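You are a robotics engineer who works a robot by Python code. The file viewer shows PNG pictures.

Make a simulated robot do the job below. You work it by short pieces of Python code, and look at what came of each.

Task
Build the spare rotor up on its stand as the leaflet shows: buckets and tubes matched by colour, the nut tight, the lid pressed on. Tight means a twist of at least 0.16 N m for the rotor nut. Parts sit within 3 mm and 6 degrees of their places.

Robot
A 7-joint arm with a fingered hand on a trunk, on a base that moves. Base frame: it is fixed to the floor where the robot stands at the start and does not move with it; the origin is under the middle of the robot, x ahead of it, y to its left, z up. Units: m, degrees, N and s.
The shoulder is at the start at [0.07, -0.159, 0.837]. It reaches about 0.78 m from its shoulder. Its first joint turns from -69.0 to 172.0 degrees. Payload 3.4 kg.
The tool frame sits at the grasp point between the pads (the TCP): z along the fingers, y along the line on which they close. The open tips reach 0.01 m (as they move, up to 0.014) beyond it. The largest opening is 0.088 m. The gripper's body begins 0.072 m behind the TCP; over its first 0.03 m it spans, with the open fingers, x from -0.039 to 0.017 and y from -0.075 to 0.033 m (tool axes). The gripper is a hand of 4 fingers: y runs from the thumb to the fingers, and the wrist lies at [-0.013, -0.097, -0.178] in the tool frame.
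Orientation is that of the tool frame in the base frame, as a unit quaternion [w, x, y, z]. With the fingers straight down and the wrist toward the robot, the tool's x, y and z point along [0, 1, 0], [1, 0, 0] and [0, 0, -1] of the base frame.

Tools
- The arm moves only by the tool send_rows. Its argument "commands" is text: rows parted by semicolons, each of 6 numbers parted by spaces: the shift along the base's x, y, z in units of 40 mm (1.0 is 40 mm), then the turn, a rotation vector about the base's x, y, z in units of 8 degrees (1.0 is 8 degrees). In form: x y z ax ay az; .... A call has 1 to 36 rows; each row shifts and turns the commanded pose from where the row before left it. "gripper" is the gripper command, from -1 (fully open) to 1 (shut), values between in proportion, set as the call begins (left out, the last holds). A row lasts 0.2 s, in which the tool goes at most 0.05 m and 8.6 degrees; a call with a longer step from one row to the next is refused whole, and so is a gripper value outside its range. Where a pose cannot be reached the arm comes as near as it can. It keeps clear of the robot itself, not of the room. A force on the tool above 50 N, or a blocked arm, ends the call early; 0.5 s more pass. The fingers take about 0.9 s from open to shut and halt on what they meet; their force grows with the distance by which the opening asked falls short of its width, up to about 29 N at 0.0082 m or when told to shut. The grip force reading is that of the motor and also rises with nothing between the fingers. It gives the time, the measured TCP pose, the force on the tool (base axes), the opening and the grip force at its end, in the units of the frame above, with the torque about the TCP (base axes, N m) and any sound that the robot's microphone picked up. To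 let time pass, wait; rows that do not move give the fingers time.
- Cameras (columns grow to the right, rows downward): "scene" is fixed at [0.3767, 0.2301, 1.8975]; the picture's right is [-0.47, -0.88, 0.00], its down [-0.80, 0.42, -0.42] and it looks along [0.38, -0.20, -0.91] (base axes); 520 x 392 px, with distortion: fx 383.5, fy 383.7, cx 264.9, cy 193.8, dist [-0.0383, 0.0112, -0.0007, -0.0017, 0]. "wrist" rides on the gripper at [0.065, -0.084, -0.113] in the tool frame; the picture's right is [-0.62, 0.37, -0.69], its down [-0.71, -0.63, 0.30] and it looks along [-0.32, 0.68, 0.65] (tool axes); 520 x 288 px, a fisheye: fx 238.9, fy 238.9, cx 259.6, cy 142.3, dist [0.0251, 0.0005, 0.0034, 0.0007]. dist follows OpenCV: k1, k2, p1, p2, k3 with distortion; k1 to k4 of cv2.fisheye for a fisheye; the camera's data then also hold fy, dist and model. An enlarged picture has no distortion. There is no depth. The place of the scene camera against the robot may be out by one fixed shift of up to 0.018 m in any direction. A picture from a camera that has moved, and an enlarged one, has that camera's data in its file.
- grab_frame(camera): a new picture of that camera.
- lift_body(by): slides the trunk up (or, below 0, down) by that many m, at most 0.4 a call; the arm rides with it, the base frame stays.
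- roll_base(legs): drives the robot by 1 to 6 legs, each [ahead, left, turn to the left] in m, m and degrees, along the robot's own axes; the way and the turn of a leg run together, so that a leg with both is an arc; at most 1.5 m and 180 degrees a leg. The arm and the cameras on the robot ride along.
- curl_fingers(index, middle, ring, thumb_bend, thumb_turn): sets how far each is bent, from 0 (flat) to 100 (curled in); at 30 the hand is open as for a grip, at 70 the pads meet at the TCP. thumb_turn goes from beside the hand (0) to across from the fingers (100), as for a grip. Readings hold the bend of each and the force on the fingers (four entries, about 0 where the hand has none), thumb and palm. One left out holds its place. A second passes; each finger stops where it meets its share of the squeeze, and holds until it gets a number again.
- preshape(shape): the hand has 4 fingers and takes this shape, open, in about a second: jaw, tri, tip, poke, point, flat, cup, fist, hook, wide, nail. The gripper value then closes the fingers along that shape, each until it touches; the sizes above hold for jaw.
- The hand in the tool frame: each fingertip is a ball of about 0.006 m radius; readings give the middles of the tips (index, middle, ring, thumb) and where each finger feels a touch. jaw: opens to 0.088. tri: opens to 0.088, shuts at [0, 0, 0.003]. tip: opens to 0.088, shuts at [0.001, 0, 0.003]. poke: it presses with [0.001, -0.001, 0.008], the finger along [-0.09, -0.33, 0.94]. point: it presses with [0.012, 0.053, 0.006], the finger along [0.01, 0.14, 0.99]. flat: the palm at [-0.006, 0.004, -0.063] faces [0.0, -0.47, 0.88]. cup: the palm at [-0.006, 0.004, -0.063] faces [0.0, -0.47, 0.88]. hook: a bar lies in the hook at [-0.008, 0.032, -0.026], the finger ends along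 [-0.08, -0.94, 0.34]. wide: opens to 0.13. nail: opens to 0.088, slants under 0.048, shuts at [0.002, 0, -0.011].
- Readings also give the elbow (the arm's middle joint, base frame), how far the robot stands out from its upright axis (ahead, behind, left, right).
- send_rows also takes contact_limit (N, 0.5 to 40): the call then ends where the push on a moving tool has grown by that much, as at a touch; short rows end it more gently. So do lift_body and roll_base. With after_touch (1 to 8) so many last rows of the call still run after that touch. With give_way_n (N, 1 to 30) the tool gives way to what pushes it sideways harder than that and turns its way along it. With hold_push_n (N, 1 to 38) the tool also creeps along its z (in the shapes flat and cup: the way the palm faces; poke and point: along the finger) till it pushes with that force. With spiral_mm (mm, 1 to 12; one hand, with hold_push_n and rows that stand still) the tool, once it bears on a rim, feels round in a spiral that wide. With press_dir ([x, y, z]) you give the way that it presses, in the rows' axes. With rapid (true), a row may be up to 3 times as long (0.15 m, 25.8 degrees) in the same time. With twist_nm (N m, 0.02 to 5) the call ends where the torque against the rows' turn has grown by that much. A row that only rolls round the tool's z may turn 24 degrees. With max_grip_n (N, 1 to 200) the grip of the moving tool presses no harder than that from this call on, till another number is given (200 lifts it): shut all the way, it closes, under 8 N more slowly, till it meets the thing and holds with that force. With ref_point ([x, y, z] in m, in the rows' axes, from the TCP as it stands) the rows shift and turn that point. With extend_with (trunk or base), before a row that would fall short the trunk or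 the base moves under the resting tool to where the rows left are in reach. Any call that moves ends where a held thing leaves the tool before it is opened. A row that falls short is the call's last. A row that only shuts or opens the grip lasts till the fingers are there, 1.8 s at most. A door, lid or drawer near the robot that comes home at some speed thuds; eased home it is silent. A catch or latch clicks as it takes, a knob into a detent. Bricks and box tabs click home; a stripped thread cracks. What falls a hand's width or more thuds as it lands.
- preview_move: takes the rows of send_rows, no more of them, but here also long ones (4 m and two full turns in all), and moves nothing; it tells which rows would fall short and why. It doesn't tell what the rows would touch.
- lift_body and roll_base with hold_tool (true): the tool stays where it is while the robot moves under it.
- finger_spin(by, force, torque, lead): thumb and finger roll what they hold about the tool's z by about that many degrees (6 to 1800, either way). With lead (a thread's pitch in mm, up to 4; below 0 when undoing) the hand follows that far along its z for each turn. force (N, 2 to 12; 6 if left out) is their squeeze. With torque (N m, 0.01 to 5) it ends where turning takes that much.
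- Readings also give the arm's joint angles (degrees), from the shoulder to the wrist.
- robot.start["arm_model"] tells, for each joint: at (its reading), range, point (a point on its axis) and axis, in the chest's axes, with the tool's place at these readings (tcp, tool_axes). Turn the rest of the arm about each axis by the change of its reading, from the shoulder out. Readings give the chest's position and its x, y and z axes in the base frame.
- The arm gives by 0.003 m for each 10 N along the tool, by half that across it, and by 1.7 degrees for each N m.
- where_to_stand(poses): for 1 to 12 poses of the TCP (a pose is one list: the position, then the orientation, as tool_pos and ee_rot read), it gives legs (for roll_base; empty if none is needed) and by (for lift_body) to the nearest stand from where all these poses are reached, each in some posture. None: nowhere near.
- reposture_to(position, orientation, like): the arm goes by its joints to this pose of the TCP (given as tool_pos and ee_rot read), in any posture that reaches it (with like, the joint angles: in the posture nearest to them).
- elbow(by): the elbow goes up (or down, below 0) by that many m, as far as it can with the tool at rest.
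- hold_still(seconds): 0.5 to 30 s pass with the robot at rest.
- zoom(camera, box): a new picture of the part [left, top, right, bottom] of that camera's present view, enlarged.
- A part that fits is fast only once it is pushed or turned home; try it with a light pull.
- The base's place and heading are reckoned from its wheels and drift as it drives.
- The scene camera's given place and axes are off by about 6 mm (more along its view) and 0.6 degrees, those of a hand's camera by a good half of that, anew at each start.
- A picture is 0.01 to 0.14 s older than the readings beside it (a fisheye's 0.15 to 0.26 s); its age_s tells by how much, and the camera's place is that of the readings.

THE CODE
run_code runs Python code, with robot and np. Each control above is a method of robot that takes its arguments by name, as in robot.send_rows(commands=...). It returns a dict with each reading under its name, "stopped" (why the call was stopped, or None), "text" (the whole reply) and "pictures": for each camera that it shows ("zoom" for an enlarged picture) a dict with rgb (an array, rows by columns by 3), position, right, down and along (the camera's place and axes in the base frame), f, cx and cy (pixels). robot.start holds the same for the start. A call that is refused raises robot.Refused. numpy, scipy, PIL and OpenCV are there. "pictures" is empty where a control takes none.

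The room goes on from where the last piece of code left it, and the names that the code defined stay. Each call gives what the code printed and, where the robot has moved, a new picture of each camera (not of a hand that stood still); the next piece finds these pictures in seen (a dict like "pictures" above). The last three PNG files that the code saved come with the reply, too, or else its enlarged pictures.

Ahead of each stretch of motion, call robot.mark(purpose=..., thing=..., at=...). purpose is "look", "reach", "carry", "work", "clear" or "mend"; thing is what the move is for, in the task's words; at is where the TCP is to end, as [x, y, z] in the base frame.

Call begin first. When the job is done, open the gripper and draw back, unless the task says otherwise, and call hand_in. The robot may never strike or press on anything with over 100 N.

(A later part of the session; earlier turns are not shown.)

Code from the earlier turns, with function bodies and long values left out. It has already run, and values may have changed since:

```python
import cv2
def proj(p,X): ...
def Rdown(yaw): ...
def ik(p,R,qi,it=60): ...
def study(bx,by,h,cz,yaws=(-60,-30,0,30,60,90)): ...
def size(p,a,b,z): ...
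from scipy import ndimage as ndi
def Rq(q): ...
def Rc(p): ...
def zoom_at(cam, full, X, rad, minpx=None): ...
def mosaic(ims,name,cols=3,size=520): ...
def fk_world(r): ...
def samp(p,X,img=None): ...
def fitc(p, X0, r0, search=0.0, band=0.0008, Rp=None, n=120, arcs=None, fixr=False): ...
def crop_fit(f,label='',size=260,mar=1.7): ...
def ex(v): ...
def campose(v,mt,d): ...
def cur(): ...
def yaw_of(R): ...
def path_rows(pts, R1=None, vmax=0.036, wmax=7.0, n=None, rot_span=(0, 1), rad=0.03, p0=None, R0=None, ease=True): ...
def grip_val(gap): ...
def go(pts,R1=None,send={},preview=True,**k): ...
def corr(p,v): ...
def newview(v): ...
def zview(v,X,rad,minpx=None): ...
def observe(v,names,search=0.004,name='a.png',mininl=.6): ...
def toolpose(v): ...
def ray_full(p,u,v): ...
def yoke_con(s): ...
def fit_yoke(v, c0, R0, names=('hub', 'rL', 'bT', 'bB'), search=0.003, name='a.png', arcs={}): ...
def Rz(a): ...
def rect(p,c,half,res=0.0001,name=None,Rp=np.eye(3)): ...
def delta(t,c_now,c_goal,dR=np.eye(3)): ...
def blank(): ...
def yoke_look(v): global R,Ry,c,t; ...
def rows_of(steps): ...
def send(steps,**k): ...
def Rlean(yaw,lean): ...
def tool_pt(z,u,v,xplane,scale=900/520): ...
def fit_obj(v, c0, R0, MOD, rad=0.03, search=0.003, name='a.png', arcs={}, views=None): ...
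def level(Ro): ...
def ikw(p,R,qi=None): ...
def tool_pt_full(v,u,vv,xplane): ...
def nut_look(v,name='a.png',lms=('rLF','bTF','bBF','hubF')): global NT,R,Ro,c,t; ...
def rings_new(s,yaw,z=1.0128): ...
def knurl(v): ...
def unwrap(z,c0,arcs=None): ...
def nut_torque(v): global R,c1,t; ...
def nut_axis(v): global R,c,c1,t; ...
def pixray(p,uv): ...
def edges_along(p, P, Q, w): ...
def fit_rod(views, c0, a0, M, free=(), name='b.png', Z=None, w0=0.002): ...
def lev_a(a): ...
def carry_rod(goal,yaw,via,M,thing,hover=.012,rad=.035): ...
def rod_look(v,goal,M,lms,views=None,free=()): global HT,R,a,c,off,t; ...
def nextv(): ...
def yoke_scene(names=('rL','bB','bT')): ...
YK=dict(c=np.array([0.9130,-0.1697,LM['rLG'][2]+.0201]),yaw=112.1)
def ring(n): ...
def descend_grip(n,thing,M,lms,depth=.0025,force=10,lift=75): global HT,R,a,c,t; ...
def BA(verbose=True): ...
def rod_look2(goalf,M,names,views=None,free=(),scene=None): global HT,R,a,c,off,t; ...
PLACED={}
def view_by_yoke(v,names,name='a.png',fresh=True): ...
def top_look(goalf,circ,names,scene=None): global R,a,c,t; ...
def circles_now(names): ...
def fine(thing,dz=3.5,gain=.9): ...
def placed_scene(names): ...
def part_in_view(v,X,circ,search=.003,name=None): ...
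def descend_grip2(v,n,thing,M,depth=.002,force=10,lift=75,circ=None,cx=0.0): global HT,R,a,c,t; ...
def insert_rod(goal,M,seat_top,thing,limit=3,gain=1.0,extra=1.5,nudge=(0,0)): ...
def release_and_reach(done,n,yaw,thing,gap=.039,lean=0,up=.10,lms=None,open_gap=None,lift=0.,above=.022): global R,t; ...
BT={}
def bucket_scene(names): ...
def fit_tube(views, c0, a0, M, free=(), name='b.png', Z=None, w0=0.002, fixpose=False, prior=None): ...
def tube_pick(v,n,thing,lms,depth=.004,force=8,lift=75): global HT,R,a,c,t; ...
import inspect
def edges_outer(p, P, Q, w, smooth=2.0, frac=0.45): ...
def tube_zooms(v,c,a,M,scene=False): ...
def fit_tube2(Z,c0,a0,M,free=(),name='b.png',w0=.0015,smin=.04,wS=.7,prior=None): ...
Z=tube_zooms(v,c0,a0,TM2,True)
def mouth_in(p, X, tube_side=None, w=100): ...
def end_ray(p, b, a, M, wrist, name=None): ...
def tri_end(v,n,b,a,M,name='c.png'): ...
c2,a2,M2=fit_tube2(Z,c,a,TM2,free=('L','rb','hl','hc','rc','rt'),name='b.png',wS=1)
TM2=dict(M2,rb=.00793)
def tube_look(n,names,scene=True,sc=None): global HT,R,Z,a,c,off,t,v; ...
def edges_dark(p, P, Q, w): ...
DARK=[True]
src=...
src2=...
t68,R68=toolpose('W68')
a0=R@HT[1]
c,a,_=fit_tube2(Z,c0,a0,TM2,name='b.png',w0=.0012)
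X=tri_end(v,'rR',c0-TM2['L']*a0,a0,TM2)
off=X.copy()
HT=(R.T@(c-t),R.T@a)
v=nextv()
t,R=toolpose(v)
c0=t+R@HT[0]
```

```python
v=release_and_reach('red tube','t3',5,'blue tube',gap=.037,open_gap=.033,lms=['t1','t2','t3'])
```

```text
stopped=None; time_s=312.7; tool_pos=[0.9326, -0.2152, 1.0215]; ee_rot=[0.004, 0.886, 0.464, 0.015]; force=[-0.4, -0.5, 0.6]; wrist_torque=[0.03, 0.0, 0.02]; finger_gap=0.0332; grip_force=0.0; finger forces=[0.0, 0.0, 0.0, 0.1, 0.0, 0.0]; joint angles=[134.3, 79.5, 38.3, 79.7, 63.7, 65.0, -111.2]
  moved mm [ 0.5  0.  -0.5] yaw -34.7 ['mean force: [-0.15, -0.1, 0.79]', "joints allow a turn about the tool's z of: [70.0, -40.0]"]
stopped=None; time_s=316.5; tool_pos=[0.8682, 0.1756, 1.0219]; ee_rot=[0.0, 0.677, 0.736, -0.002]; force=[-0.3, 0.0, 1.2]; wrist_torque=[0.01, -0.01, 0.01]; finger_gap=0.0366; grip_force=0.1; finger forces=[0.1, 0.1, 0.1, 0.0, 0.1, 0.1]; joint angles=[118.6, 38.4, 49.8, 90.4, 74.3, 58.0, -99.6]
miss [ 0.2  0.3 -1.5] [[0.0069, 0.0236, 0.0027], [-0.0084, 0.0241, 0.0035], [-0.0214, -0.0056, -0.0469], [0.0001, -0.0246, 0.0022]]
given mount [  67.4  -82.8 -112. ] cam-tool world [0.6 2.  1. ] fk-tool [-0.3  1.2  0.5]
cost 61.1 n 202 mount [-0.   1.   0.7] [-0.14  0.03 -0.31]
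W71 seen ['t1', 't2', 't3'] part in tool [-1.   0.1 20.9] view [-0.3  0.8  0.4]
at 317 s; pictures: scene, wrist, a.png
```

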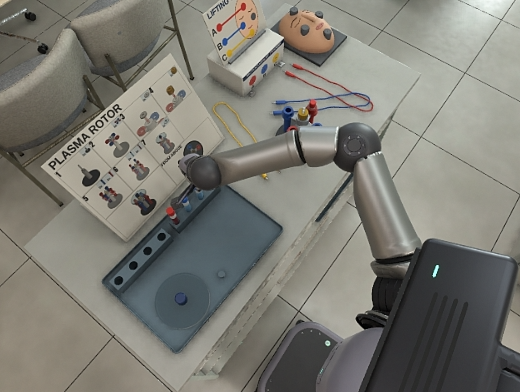

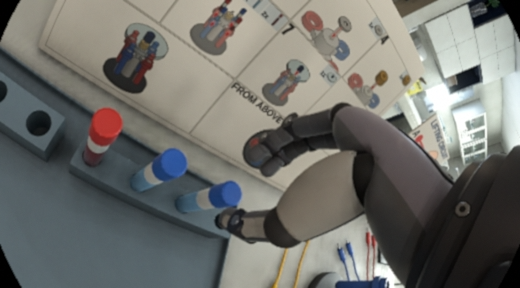

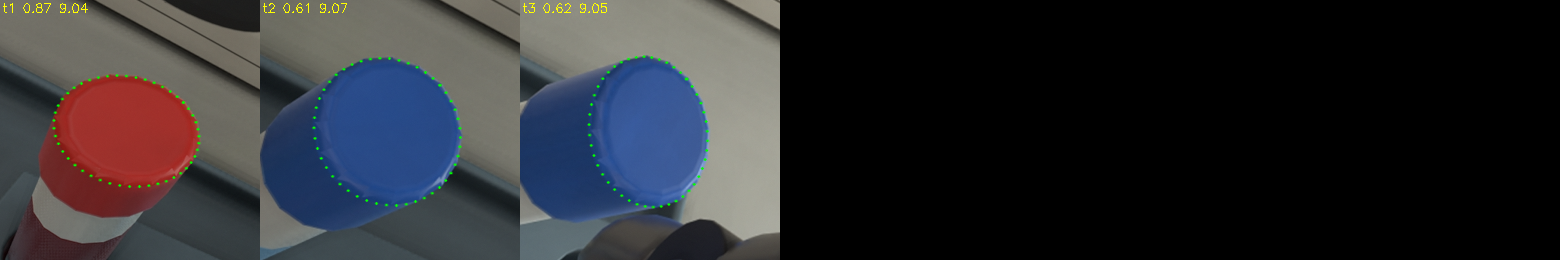

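```python
v=tube_pick(v,'t3','blue tube',['t1','t2','t3'])
DARK[0]=False
c0=t+R@HT[0];Z=tube_zooms(v,c0,np.array([0,0,1.]),TM2)
c,a,_=fit_tube2(Z,c0,np.array([0,0,1.]),TM2,name='b.png',w0=.0025);print((R.T@(c-t)*1e3).round(1))
```

```text
stopped=None; time_s=318.0; tool_pos=[0.8691, 0.175, 0.9973]; ee_rot=[-0.001, 0.677, 0.736, -0.001]; force=[0.5, -0.2, -0.1]; wrist_torque=[-0.01, -0.01, 0.01]; finger_gap=0.0323; grip_force=0.1; finger forces=[0.0, 0.0, 0.1, 0.1, 0.0, 0.1]; joint angles=[116.2, 38.1, 48.5, 90.5, 71.6, 55.8, -96.9]
  rows 4 miss mm [0.8 0.4 0.3] yaw 4.8 tilt [-0.16 -0.01] ["joints allow a turn about the tool's z of: [90.0, -40.0]"]
given mount [  66.1  -83.4 -113. ] cam-tool world [0.1 0.6 2. ] fk-tool [-1.2  0.2 -0. ]
cost 62.3 n 204 mount [-0.   1.   0.7] [-0.14  0.03 -0.31]
tube top [0.8686 0.1756 0.9999] tilt [-0.42  0.06] bottom [0.8694 0.1755 0.8849] med res 0.069 {}
part in tool [ 0.1 -1.1 -3.1] own fit [ 0.4 -0.6 -1.7]
stopped=None; time_s=319.3; tool_pos=[0.8676, 0.1755, 0.9961]; ee_rot=[0.0, 0.677, 0.736, -0.002]; force=[-0.6, 0.2, 0.2]; wrist_torque=[0.03, 0.02, 0.01]; finger_gap=0.0135; grip_force=5.8; finger forces=[1.7, 1.4, 0.0, 0.0, 3.0, 0.1]; joint angles=[116.3, 38.3, 48.4, 90.8, 71.3, 55.8, -96.6]
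  moved mm [-1.5  0.5 -1.2] yaw 4.8 ['mean force: [-0.17, 0.03, 0.1]', 'touch: [[0.0048, 0.0068, 0.0033], [-0.0052, 0.0065, 0.0032], -, [-0.0004, -0.0105, 0.0019]]', "joints allow a turn about the tool's z of: [90.0, -40.0]"]
[[0.0077, 0.011, 0.003], [-0.0068, 0.0111, 0.0028], [-0.0213, -0.0059, -0.0477], [0.0002, -0.0155, 0.0029]]
stopped=None; time_s=321.1; tool_pos=[0.8667, 0.1737, 1.0728]; ee_rot=[0.0, 0.677, 0.736, -0.002]; force=[-0.5, 0.3, -0.2]; wrist_torque=[-0.04, 0.0, 0.0]; finger_gap=0.0127; grip_force=7.8; finger forces=[3.7, 3.0, 0.0, 0.0, 6.6, 0.1]; joint angles=[123.0, 39.7, 52.9, 90.1, 78.8, 62.9, -105.1]
  moved mm [-0.9 -1.8 76.7] yaw 4.8 ['touch: [[0.0044, 0.0062, 0.0033], [-0.0053, 0.0069, 0.0022], -, [0.0007, -0.0093, 0.0017]]', "joints allow a turn about the tool's z of: [90.0, -40.0]"]
[[0.0082, 0.0102, 0.0037], [-0.0077, 0.0112, 0.0031], [-0.0199, -0.0042, -0.0543], [0.0003, -0.0138, 0.0018]]
given mount [  65.8  -83.2 -113.7] cam-tool world [0.3 0.4 2.7] fk-tool [-1.   0.6  0.2]
tube top [0.8671 0.1744 1.0786] tilt [1.27 0.04] bottom [0.8646 0.1743 0.966 ] med res 0.071 {} 
    ['a:rc 0.14', 'a:rc -0.01', 'a:rb 0.03', 'a:rb 0.00', 'a:ht -0.05', 'a:hc 0.12', 'a:hl -0.15', 'b:rb 0.07', 'b:rb 0.08', 'b:L -0.00']
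[ 0.6  0.4 -5.8]
at 321 s; pictures: scene, wrist, a.png, c.png, b.png
```

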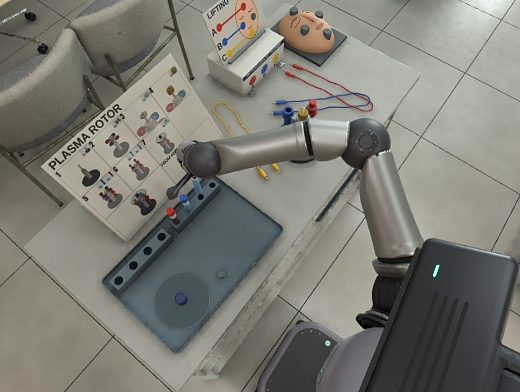

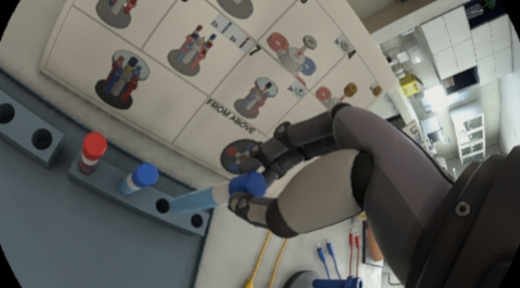

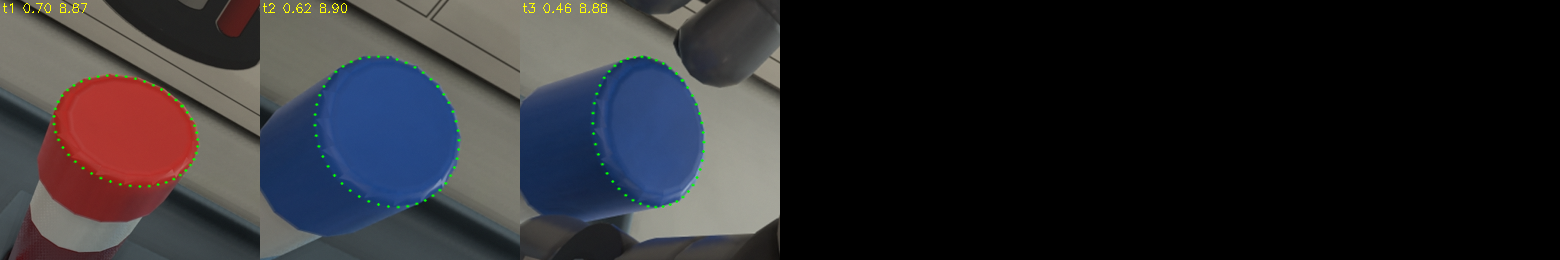

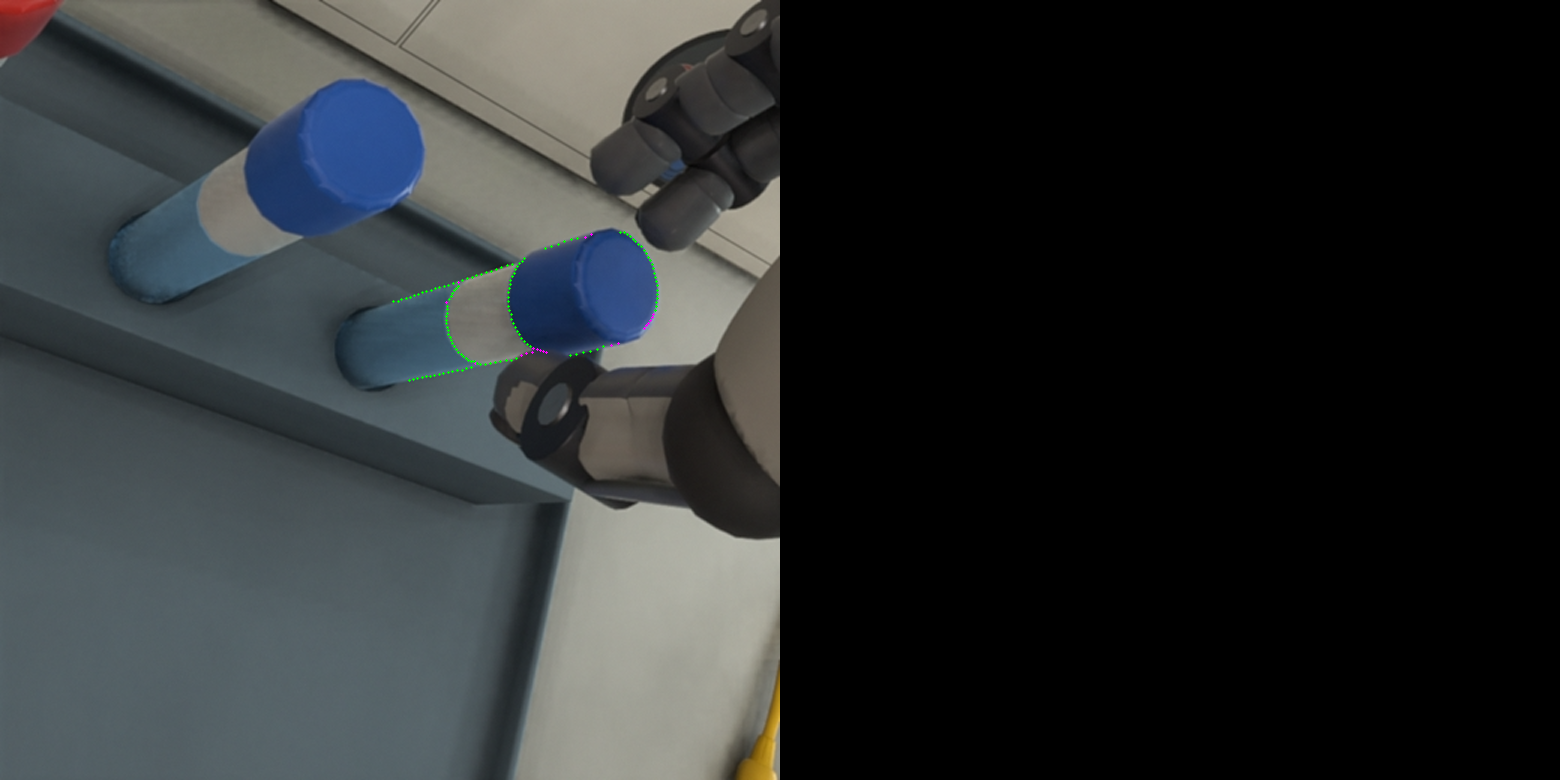

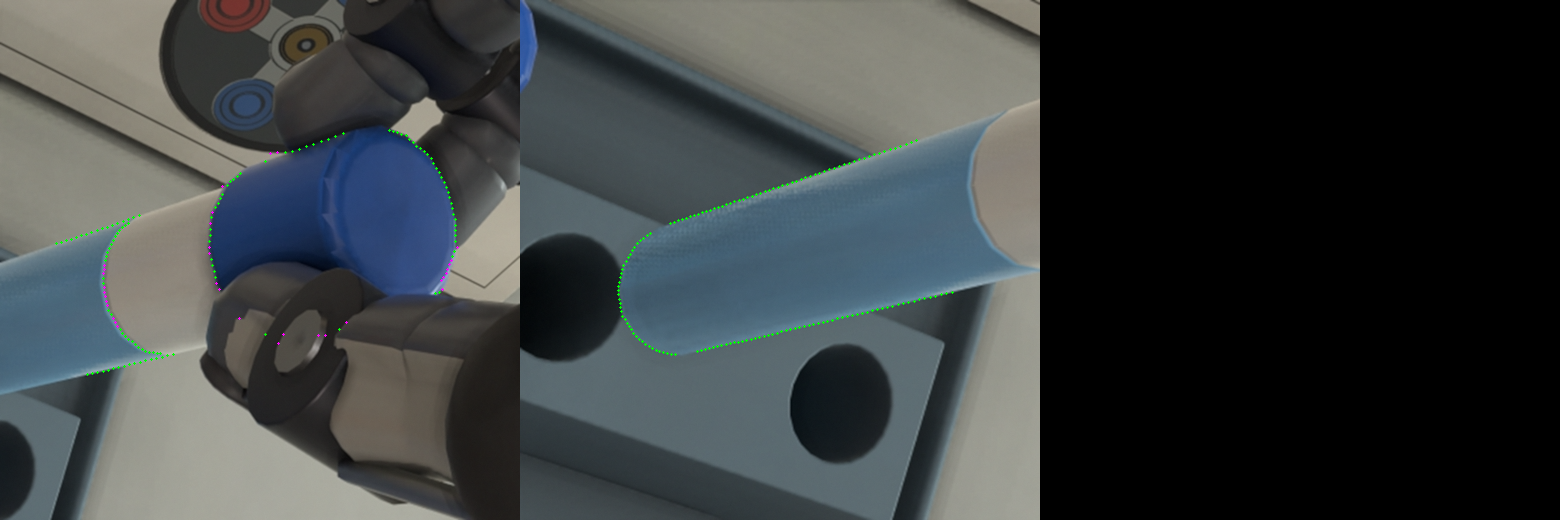

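```python
HT=(R.T@(c-t),R.T@a);p=cur()[0]
carry_rod(BT['bT'],-33,[[p[0]+.008,p[1]-.04,1.135],1.15],TM2,'blue tube',hover=.008,rad=.035)
DARK[0]=True
yoke_scene(('rL','bB'))
bucket_scene(['rL','bB'])
for k in BT: PLACED[k+'b']=BT[k]-ring(k)
v=nextv();view_by_yoke(v,['rLb','bBb','stud','nut']);t,R=toolpose(v);c0=t+R@HT[0];a0=R@HT[1];print('carried over',((c0-TM2['L']*a0-BT['bT'])*1e3).round(2))
Z=tube_zooms(v,c0,a0,TM2);c,a,_=fit_tube2(Z,c0,a0,TM2,name='b.png',w0=.0012);print(((c-TM2['L']*a-BT['bT'])*1e3).round(2))
X=tri_end(v,'bT',c-TM2['L']*a,a,TM2)
```

```text
stopped=None; time_s=324.3; tool_pos=[0.9556, -0.1492, 1.1188]; ee_rot=[0.01, 0.879, 0.477, 0.005]; force=[-0.1, 0.1, -0.4]; wrist_torque=[-0.02, 0.01, -0.01]; finger_gap=0.0125; grip_force=7.7; finger forces=[4.5, 4.3, 0.1, 0.0, 7.3, 0.0]; joint angles=[136.4, 63.8, 41.1, 71.8, 75.1, 72.7, -114.6]
miss [-0.4  0.8 -0.4] [[0.0072, 0.0098, 0.0031], [-0.0077, 0.0112, 0.0031], [-0.0202, -0.0024, -0.0552], [0.0003, -0.0133, 0.002]]
yoke in scene [ 0.9134 -0.1728  1.0125] yaw 112.65 ['rL', 'bB'] res 0.33
rL True (array([ 0.8913, -0.1267,  1.0044]), np.float64(8.5), np.float64(1.0))
bB True (array([ 0.8691, -0.1914,  1.0044]), np.float64(8.47), np.float64(1.0))
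given mount [  66.4  -84.1 -111.2] cam-tool world [0.  1.1 0.1] fk-tool [-1.5  1.9  0.7]
   rLb 1.0 [-0.02 -0.   -0.01] 0.03
   stud 0.94 [ 0.08 -0.    0.02] -0.04
   nut 0.89 [-0.11  0.   -0.03] -0.02
view shift [0.  0.8 0.9] [ 0.01  0.   -0.13]
carried over [0.03 1.74 8.51]
tube top [ 0.9563 -0.1488  1.1249] tilt [0.51 0.45] bottom [ 0.9553 -0.1497  1.0123] med res 0.047 {} 
    ['a:rc -0.19', 'a:rc 0.01', 'a:rb 0.08', 'a:rb 0.00', 'a:ht -0.02', 'a:hc 0.08', 'a:hl -0.08', 'b:rb 0.02', 'b:rb 0.05', 'b:L -0.00']
[-1.32 -0.1   7.91]
   W74 mouth - known [-0.48 -0.11  0.  ] 0.03 [75, 108] end [-0.89 -0.01  7.91] 0.03
   S mouth - known [-0.1   0.07  0.  ] 0.05 [75, 108] end [-0.87  0.16  7.99] 0.05
   end - mouth by both views [-0.93  0.15  8.1 ] gap 0.12
at 324 s; pictures: scene, wrist, a.png, b.png, c.png
```

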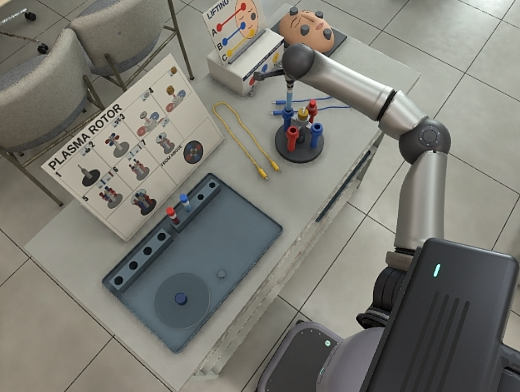

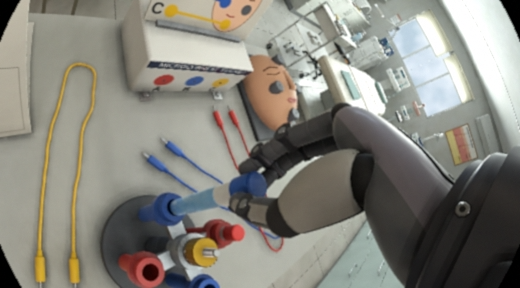

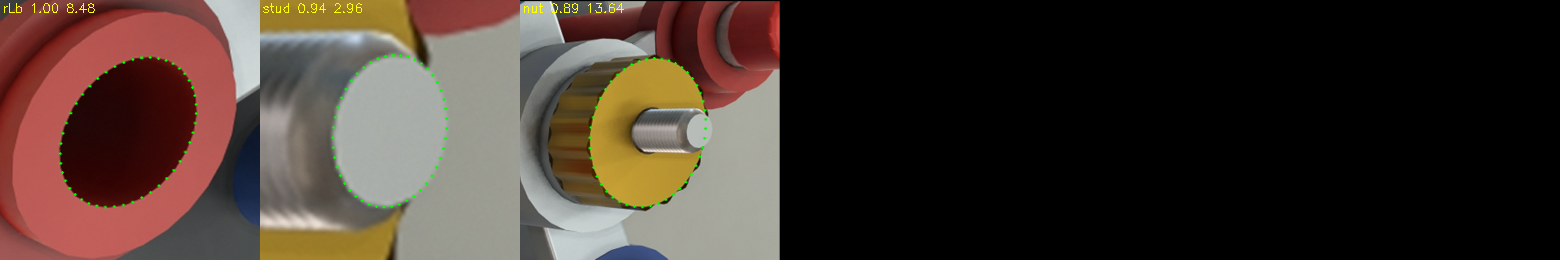

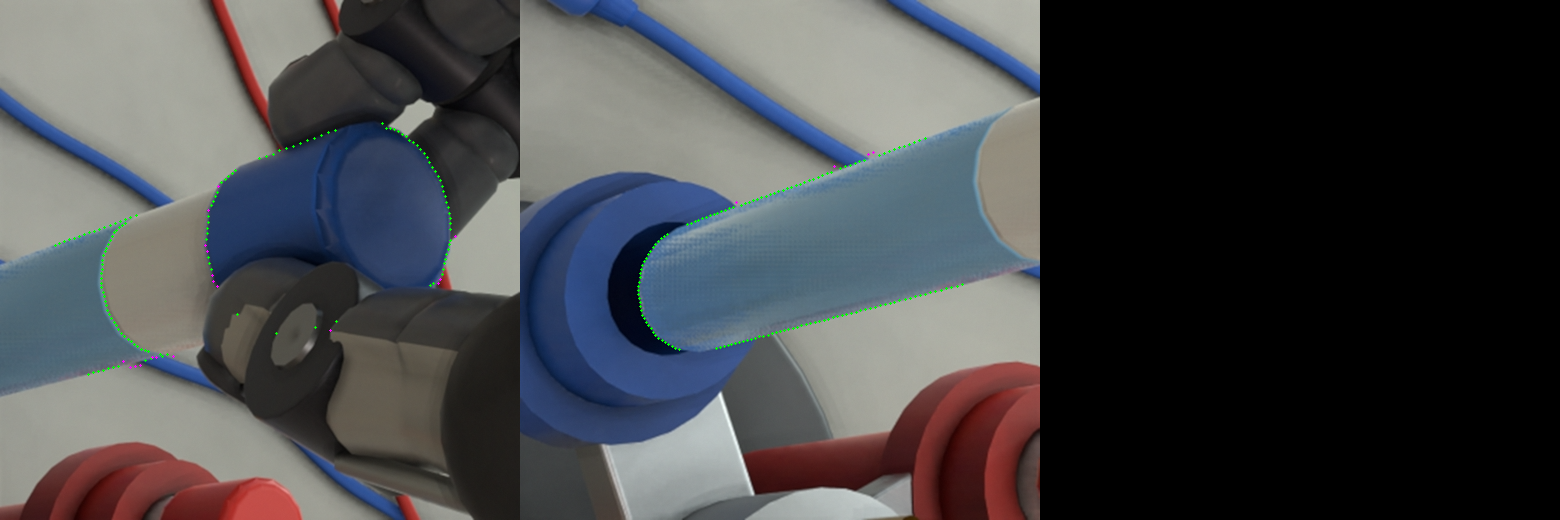

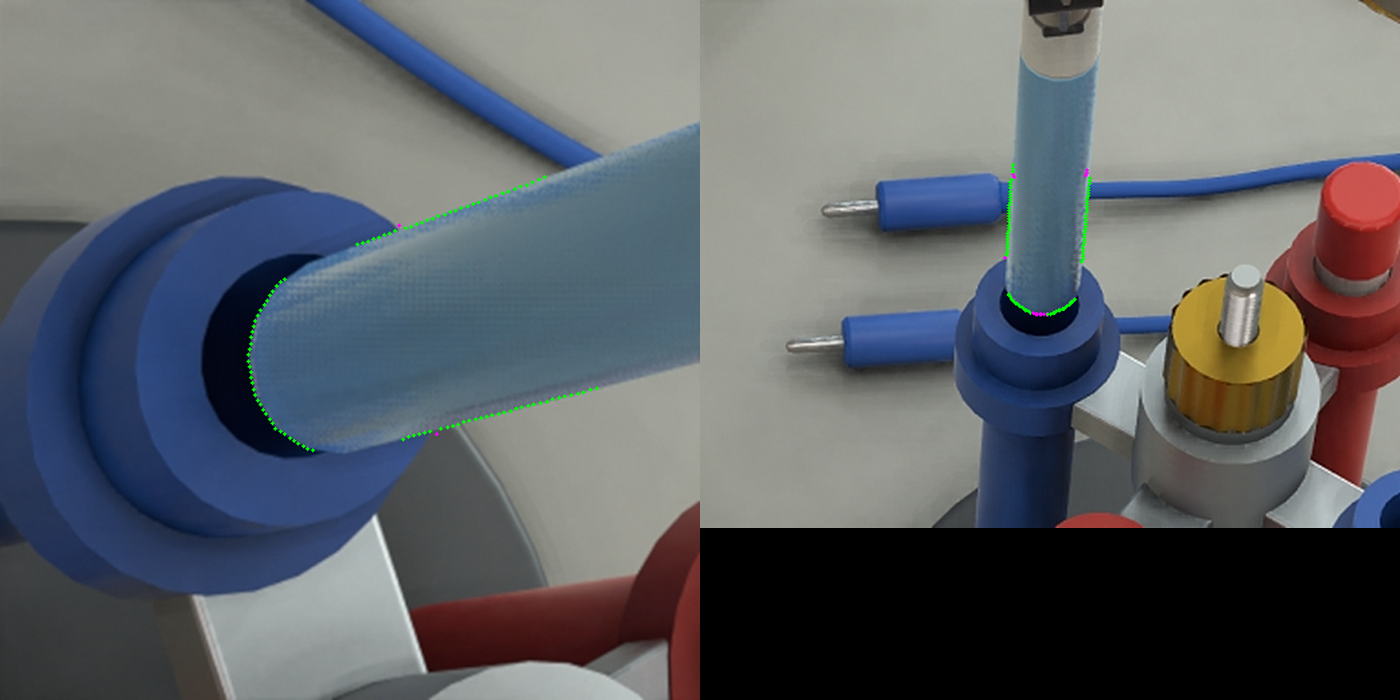

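```python
YK['c']=np.array([.9125,-.1702,1.0125]);YK['yaw']=115.45
def tube_look(n,names,sc=None,scene=True):
    global v,t,R,c,a,HT,off,Z
    if sc: bucket_scene(sc)
    for k in BT: PLACED[k+'b']=BT[k]-ring(k)
    DARK[0]=True;v=nextv();view_by_yoke(v,names,name=None);t,R=toolpose(v);c0=t+R@HT[0];a0=R@HT[1];print('carried over',((c0-TM2['L']*a0-BT[n])*1e3).round(2))
    Z=tube_zooms(v,c0,a0,TM2);c,a,_=fit_tube2(Z,c0,a0,TM2,name='b.png',w0=.0012);off=c-TM2['L']*a-BT[n]
    print(v,'top in tool',(R.T@(c-t)*1e3).round(1),'end - mouth by hand camera',(off*1e3).round(2));HT=(R.T@(c-t),R.T@a)
    if scene: return tri_end(v,n,c-TM2['L']*a,a,TM2)
HT=(R.T@(c-t),R.T@a);off=X.copy()
fine('blue tube',dz=3.3,gain=.9)
X=tube_look('bT',['rLb','stud','nut'])
```

```text
stopped=None; time_s=325.0; tool_pos=[0.9574, -0.1479, 1.1139]; ee_rot=[0.01, 0.879, 0.477, 0.005]; force=[0.4, -0.1, 0.2]; wrist_torque=[0.01, 0.02, -0.02]; finger_gap=0.0125; grip_force=8.2; finger forces=[4.7, 4.2, 0.0, 0.1, 7.3, 0.0]; joint angles=[135.7, 63.6, 41.0, 71.5, 75.1, 71.9, -114.4]
  moved mm [ 1.8  1.3 -4.9] yaw -33.0 ['touch: [[0.0045, 0.0066, 0.0028], [-0.006, 0.0072, 0.0032], -, [-0.001, -0.0089, 0.0014]]', "joints allow a turn about the tool's z of: [50.0, -40.0]"]
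given mount [  65.2  -83.4 -111.3] cam-tool world [-0.1 -0.3  0.3] fk-tool [-1.   1.1  1.5]
   rLb 1.0 [-0.01 -0.01 -0.  ] 0.03
   stud 0.94 [0.12 0.03 0.01] -0.04
   nut 0.88 [-0.17 -0.03 -0.02] 0.01
view shift [ 0.1 -0.6  0.7] [ 0.   -0.01 -0.08]
carried over [ 0.59 -0.25  2.83]
tube top [ 0.958  -0.1488  1.1201] tilt [0.47 0.51] bottom [ 0.9571 -0.1498  1.0075] med res 0.056 {} 
    ['a:rc -0.18', 'a:rc 0.02', 'a:rb 0.07', 'a:rb -0.00', 'a:ht -0.01', 'a:hc 0.06', 'a:hl -0.09', 'b:rb 0.01', 'b:rb 0.06', 'b:L 0.00']
W75 top in tool [ 0.   0.7 -5.5] end - mouth by hand camera [ 0.46 -0.18  3.1 ]
   W75 mouth - known [-0.5  -0.08  0.  ] 0.03 [73, 107] end [ 0.94 -0.11  3.1 ] 0.04
   S mouth - known [-0.08  0.08  0.  ] 0.05 [75, 109] end [1.31 0.24 3.38] 0.07
   end - mouth by both views [0.73 0.56 4.32] gap 0.16
at 325 s; pictures: scene, wrist, b.png, c.png
```

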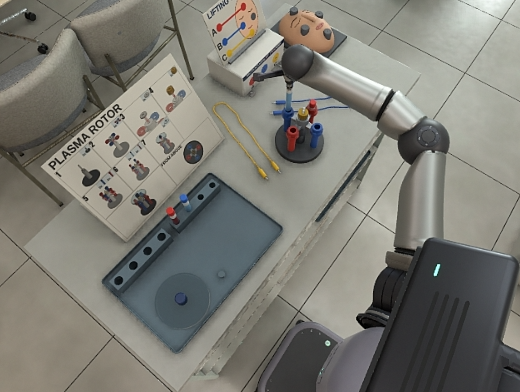

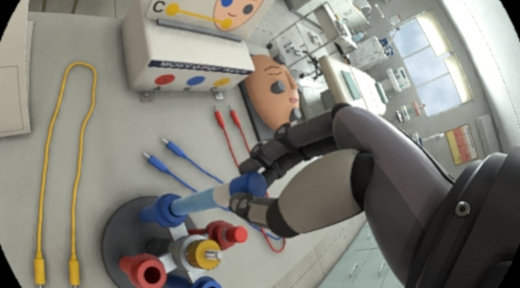

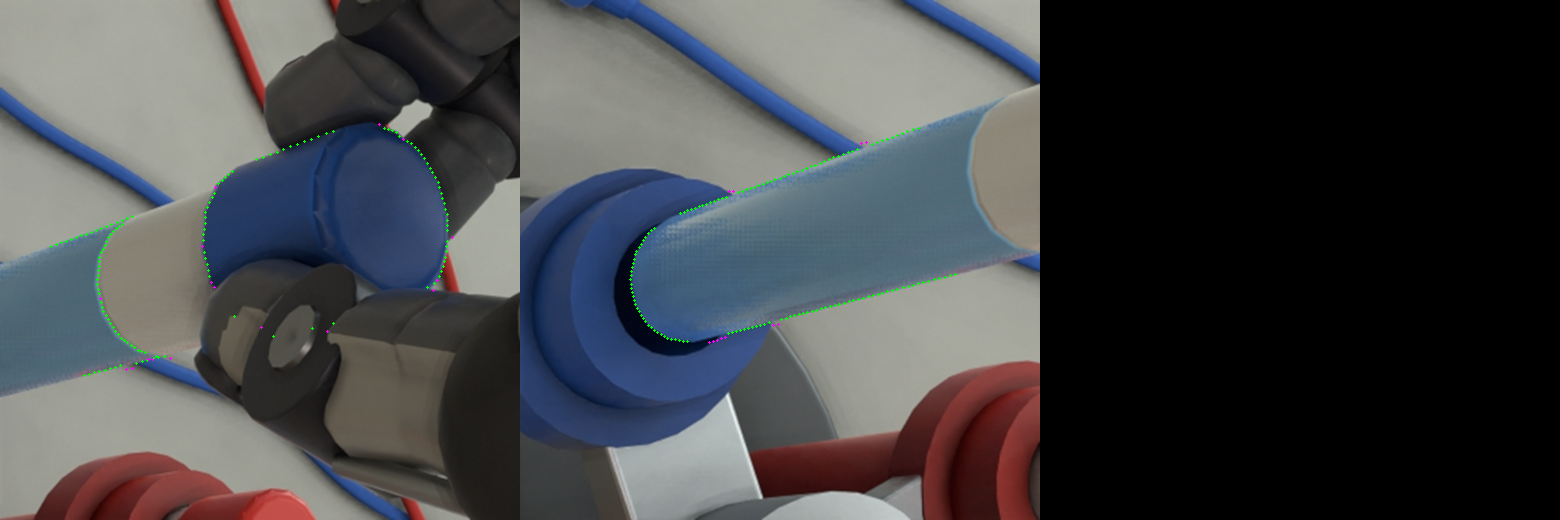

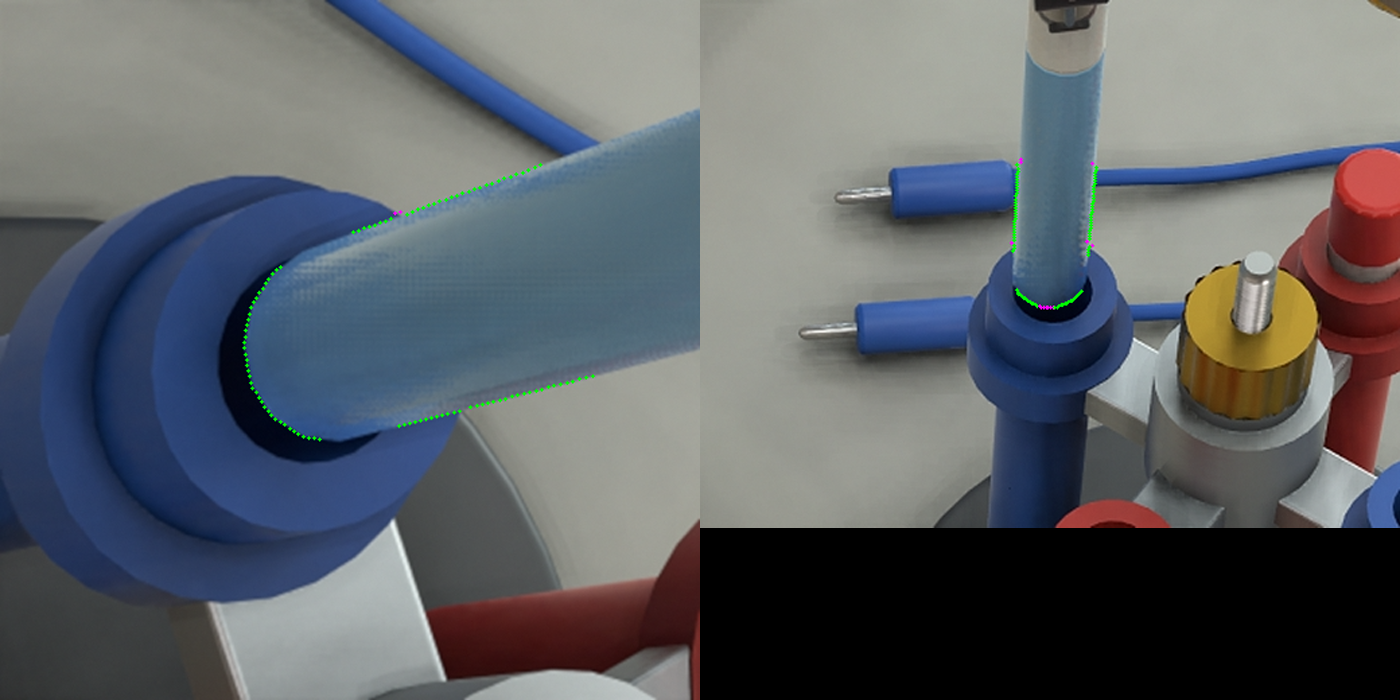

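```python
off=np.array([.85,.2,3.7])/1e3;c=c+[.0005,0.0003,0]
r=insert_rod(BT['bT'],TM2,.021,'blue tube',limit=2.5,gain=.8)
```

```text
stopped=stopped in row 22: the force on the tool changed by as much as was asked; the commanded pose now lies on the row's line, as far along as the tool got; time_s=330.2; tool_pos=[0.9568, -0.1488, 1.0216]; ee_rot=[0.01, 0.879, 0.477, 0.005]; force=[0.1, 0.4, 1.0]; wrist_torque=[0.0, -0.02, 0.0]; finger_gap=0.0125; grip_force=8.2; finger forces=[4.7, 4.6, 0.0, 0.0, 7.6, 0.0]; joint angles=[126.7, 66.0, 38.4, 75.1, 70.7, 62.4, -105.4]
  moved mm [ -0.6  -0.9 -92.3] yaw -33.0 ['touch: [[0.0055, 0.0067, 0.0029], [-0.0064, 0.007, 0.0037], -, [-0.0015, -0.0094, 0.0016]]', "joints allow a turn about the tool's z of: [60.0, -40.0]", "stopped in row 22: the force on the tool changed by as much as was asked; the commanded pose now lies on the row's line, as far along as the tool got"]
at 330 s; pictures: scene, wrist
```

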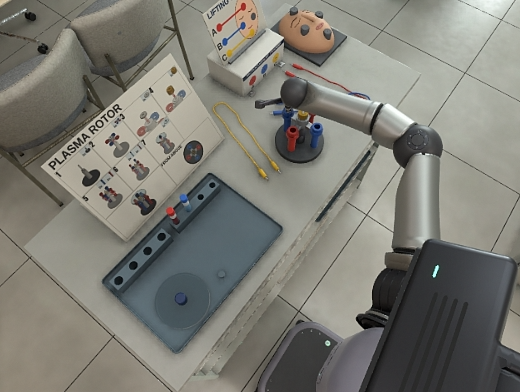

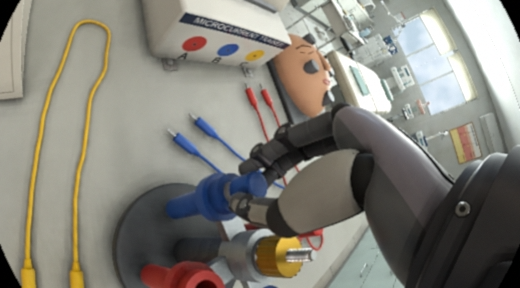

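```python
v=release_and_reach('blue tube','t2',5,'blue tube',gap=.037,open_gap=.033,lms=['t1','t2'],up=.085)
```

```text
stopped=None; time_s=331.8; tool_pos=[0.957, -0.1488, 1.0212]; ee_rot=[0.01, 0.879, 0.477, 0.005]; force=[-0.4, -0.1, -0.3]; wrist_torque=[0.01, 0.02, 0.0]; finger_gap=0.0332; grip_force=0.1; finger forces=[0.0, 0.0, 0.0, 0.0, 0.0, 0.0]; joint angles=[126.7, 66.0, 38.4, 75.1, 70.6, 62.4, -105.4]
  moved mm [ 0.2  0.  -0.4] yaw -33.0 ['mean force: [-0.05, 0.28, 0.51]', "joints allow a turn about the tool's z of: [60.0, -40.0]"]
stopped=None; time_s=335.2; tool_pos=[0.8497, 0.2175, 1.0238]; ee_rot=[0.0, 0.675, 0.737, -0.002]; force=[-0.2, 0.3, -0.3]; wrist_torque=[0.0, 0.0, -0.03]; finger_gap=0.0368; grip_force=0.1; finger forces=[0.0, 0.0, 0.1, 0.1, 0.0, 0.1]; joint angles=[118.2, 31.5, 50.7, 88.5, 76.5, 59.4, -95.8]
miss [-0.7 -1.4  0.5] [[0.0071, 0.0243, 0.003], [-0.0084, 0.0247, 0.0033], [-0.0207, -0.006, -0.0473], [-0.0003, -0.025, 0.0021]]
given mount [  65.8  -82.5 -113.1] cam-tool world [1.  0.4 2.1] fk-tool [-0.2  1.9  0.3]
cost 62.8 n 205 mount [-0.1  1.   0.7] [-0.14  0.03 -0.31]
W76 seen ['t1'] part in tool [ 1.   0.1 22.8] view [0.7 0.4 0.4]
at 335 s; pictures: scene, wrist, a.png
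```

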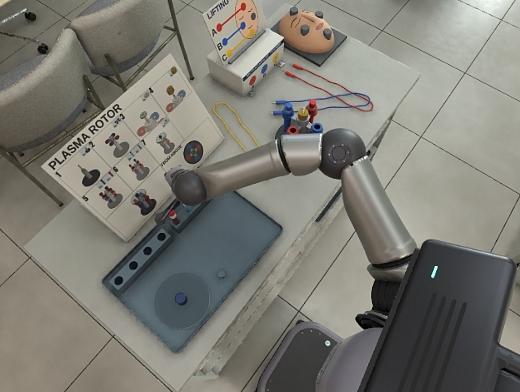

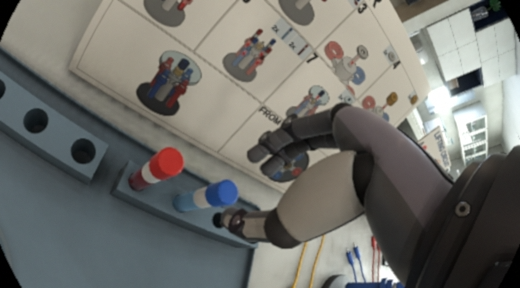

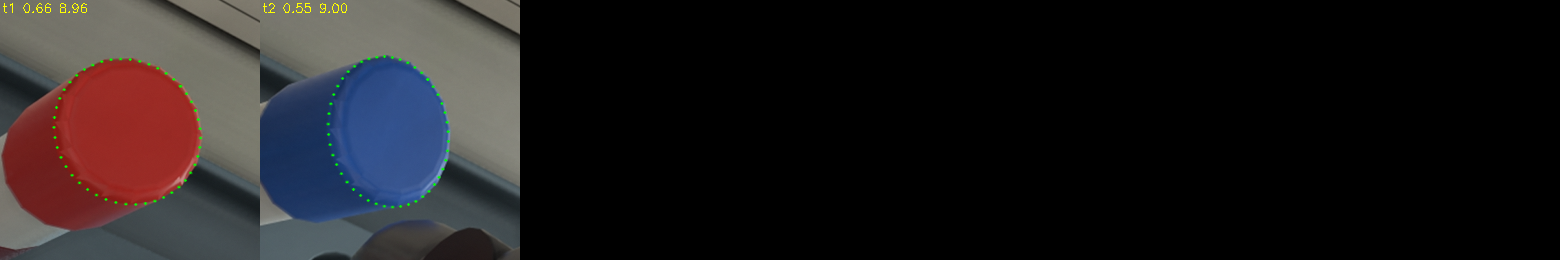

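```python
v=tube_pick(v,'t2','blue tube',['t1','t2'])
DARK[0]=False
c0=t+R@HT[0];Z=tube_zooms(v,c0,np.array([0,0,1.]),TM2)
c,a,_=fit_tube2(Z,c0,np.array([0,0,1.]),TM2,name='b.png',w0=.0025);print((R.T@(c-t)*1e3).round(1))
```

```text
stopped=None; time_s=336.8; tool_pos=[0.8498, 0.2191, 0.9972]; ee_rot=[0.0, 0.675, 0.737, -0.002]; force=[-0.4, -0.1, -1.1]; wrist_torque=[0.01, 0.01, -0.01]; finger_gap=0.0321; grip_force=0.0; finger forces=[0.0, 0.1, 0.0, 0.0, 0.0, 0.1]; joint angles=[115.6, 30.7, 49.4, 88.4, 73.7, 57.3, -92.8]
  rows 4 miss mm [0.2 0.7 0.2] yaw 5.0 tilt [-0.15 -0.17] ["joints allow a turn about the tool's z of: [80.0, -50.0]"]
given mount [  65.6  -83.7 -112.2] cam-tool world [-0.2  0.   1.2] fk-tool [-0.7  1.4  0.6]
cost 63.1 n 206 mount [-0.1  1.1  0.7] [-0.14  0.03 -0.31]
tube top [0.851  0.2188 1.0002] tilt [-0.38  0.29] bottom [0.8518 0.2182 0.8852] med res 0.063 {}
part in tool [-0.2 -0.  -3.7] own fit [-0.3  0.7 -2.6]
stopped=None; time_s=338.8; tool_pos=[0.8498, 0.2191, 0.9973]; ee_rot=[0.0, 0.675, 0.737, -0.002]; force=[1.0, -0.2, 1.1]; wrist_torque=[0.02, -0.01, -0.01]; finger_gap=0.0094; grip_force=8.3; finger forces=[3.3, 4.2, 0.0, 0.1, 7.7, 0.0]; joint angles=[115.6, 30.6, 49.4, 88.4, 73.7, 57.3, -92.8]
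  moved mm [0.  0.  0.1] yaw 5.0 ['mean force: [-0.16, -0.03, 0.18]', 'touch: [[0.0049, 0.0037, 0.0041], [-0.0056, 0.0061, 0.0044], -, [-0.0008, -0.0111, 0.0016]]', "joints allow a turn about the tool's z of: [80.0, -50.0]"]
[[0.0075, 0.0064, 0.0047], [-0.0072, 0.0103, 0.0036], [-0.0204, -0.0061, -0.0526], [-0.0002, -0.0148, 0.0022]]
stopped=None; time_s=340.6; tool_pos=[0.8507, 0.2199, 1.0717]; ee_rot=[0.0, 0.675, 0.737, -0.002]; force=[-0.8, 0.0, -0.8]; wrist_torque=[-0.01, 0.01, 0.01]; finger_gap=0.0088; grip_force=8.1; finger forces=[3.3, 4.2, 0.0, 0.0, 7.7, 0.0]; joint angles=[122.7, 31.5, 52.5, 87.1, 81.8, 62.9, -101.0]
  moved mm [ 0.9  0.8 74.4] yaw 5.0 ['touch: [[0.0051, 0.0041, 0.0039], [-0.0055, 0.0064, 0.0033], -, [-0.0013, -0.0111, 0.0026]]', "joints allow a turn about the tool's z of: [80.0, -50.0]"]
[[0.0075, 0.0064, 0.0047], [-0.0079, 0.0107, 0.0024], [-0.0224, -0.0044, -0.0547], [-0.0006, -0.015, 0.0031]]
given mount [  64.7  -83.3 -111.4] cam-tool world [ 0.2 -0.8  0.4] fk-tool [-0.9  0.5 -0.5]
tube top [0.8492 0.2187 1.076 ] tilt [-0.98  0.1 ] bottom [0.8512 0.2185 0.9633] med res 0.068 {} 
    ['a:rc 0.02', 'a:rc -0.09', 'a:rb 0.03', 'a:rb 0.03', 'a:ht -0.07', 'a:hc 0.05', 'a:hl -0.15', 'b:rb 0.07', 'b:rb 0.06', 'b:L 0.02']
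[-1.1 -1.6 -4.3]
at 341 s; pictures: scene, wrist, a.png, c.png, b.png
```

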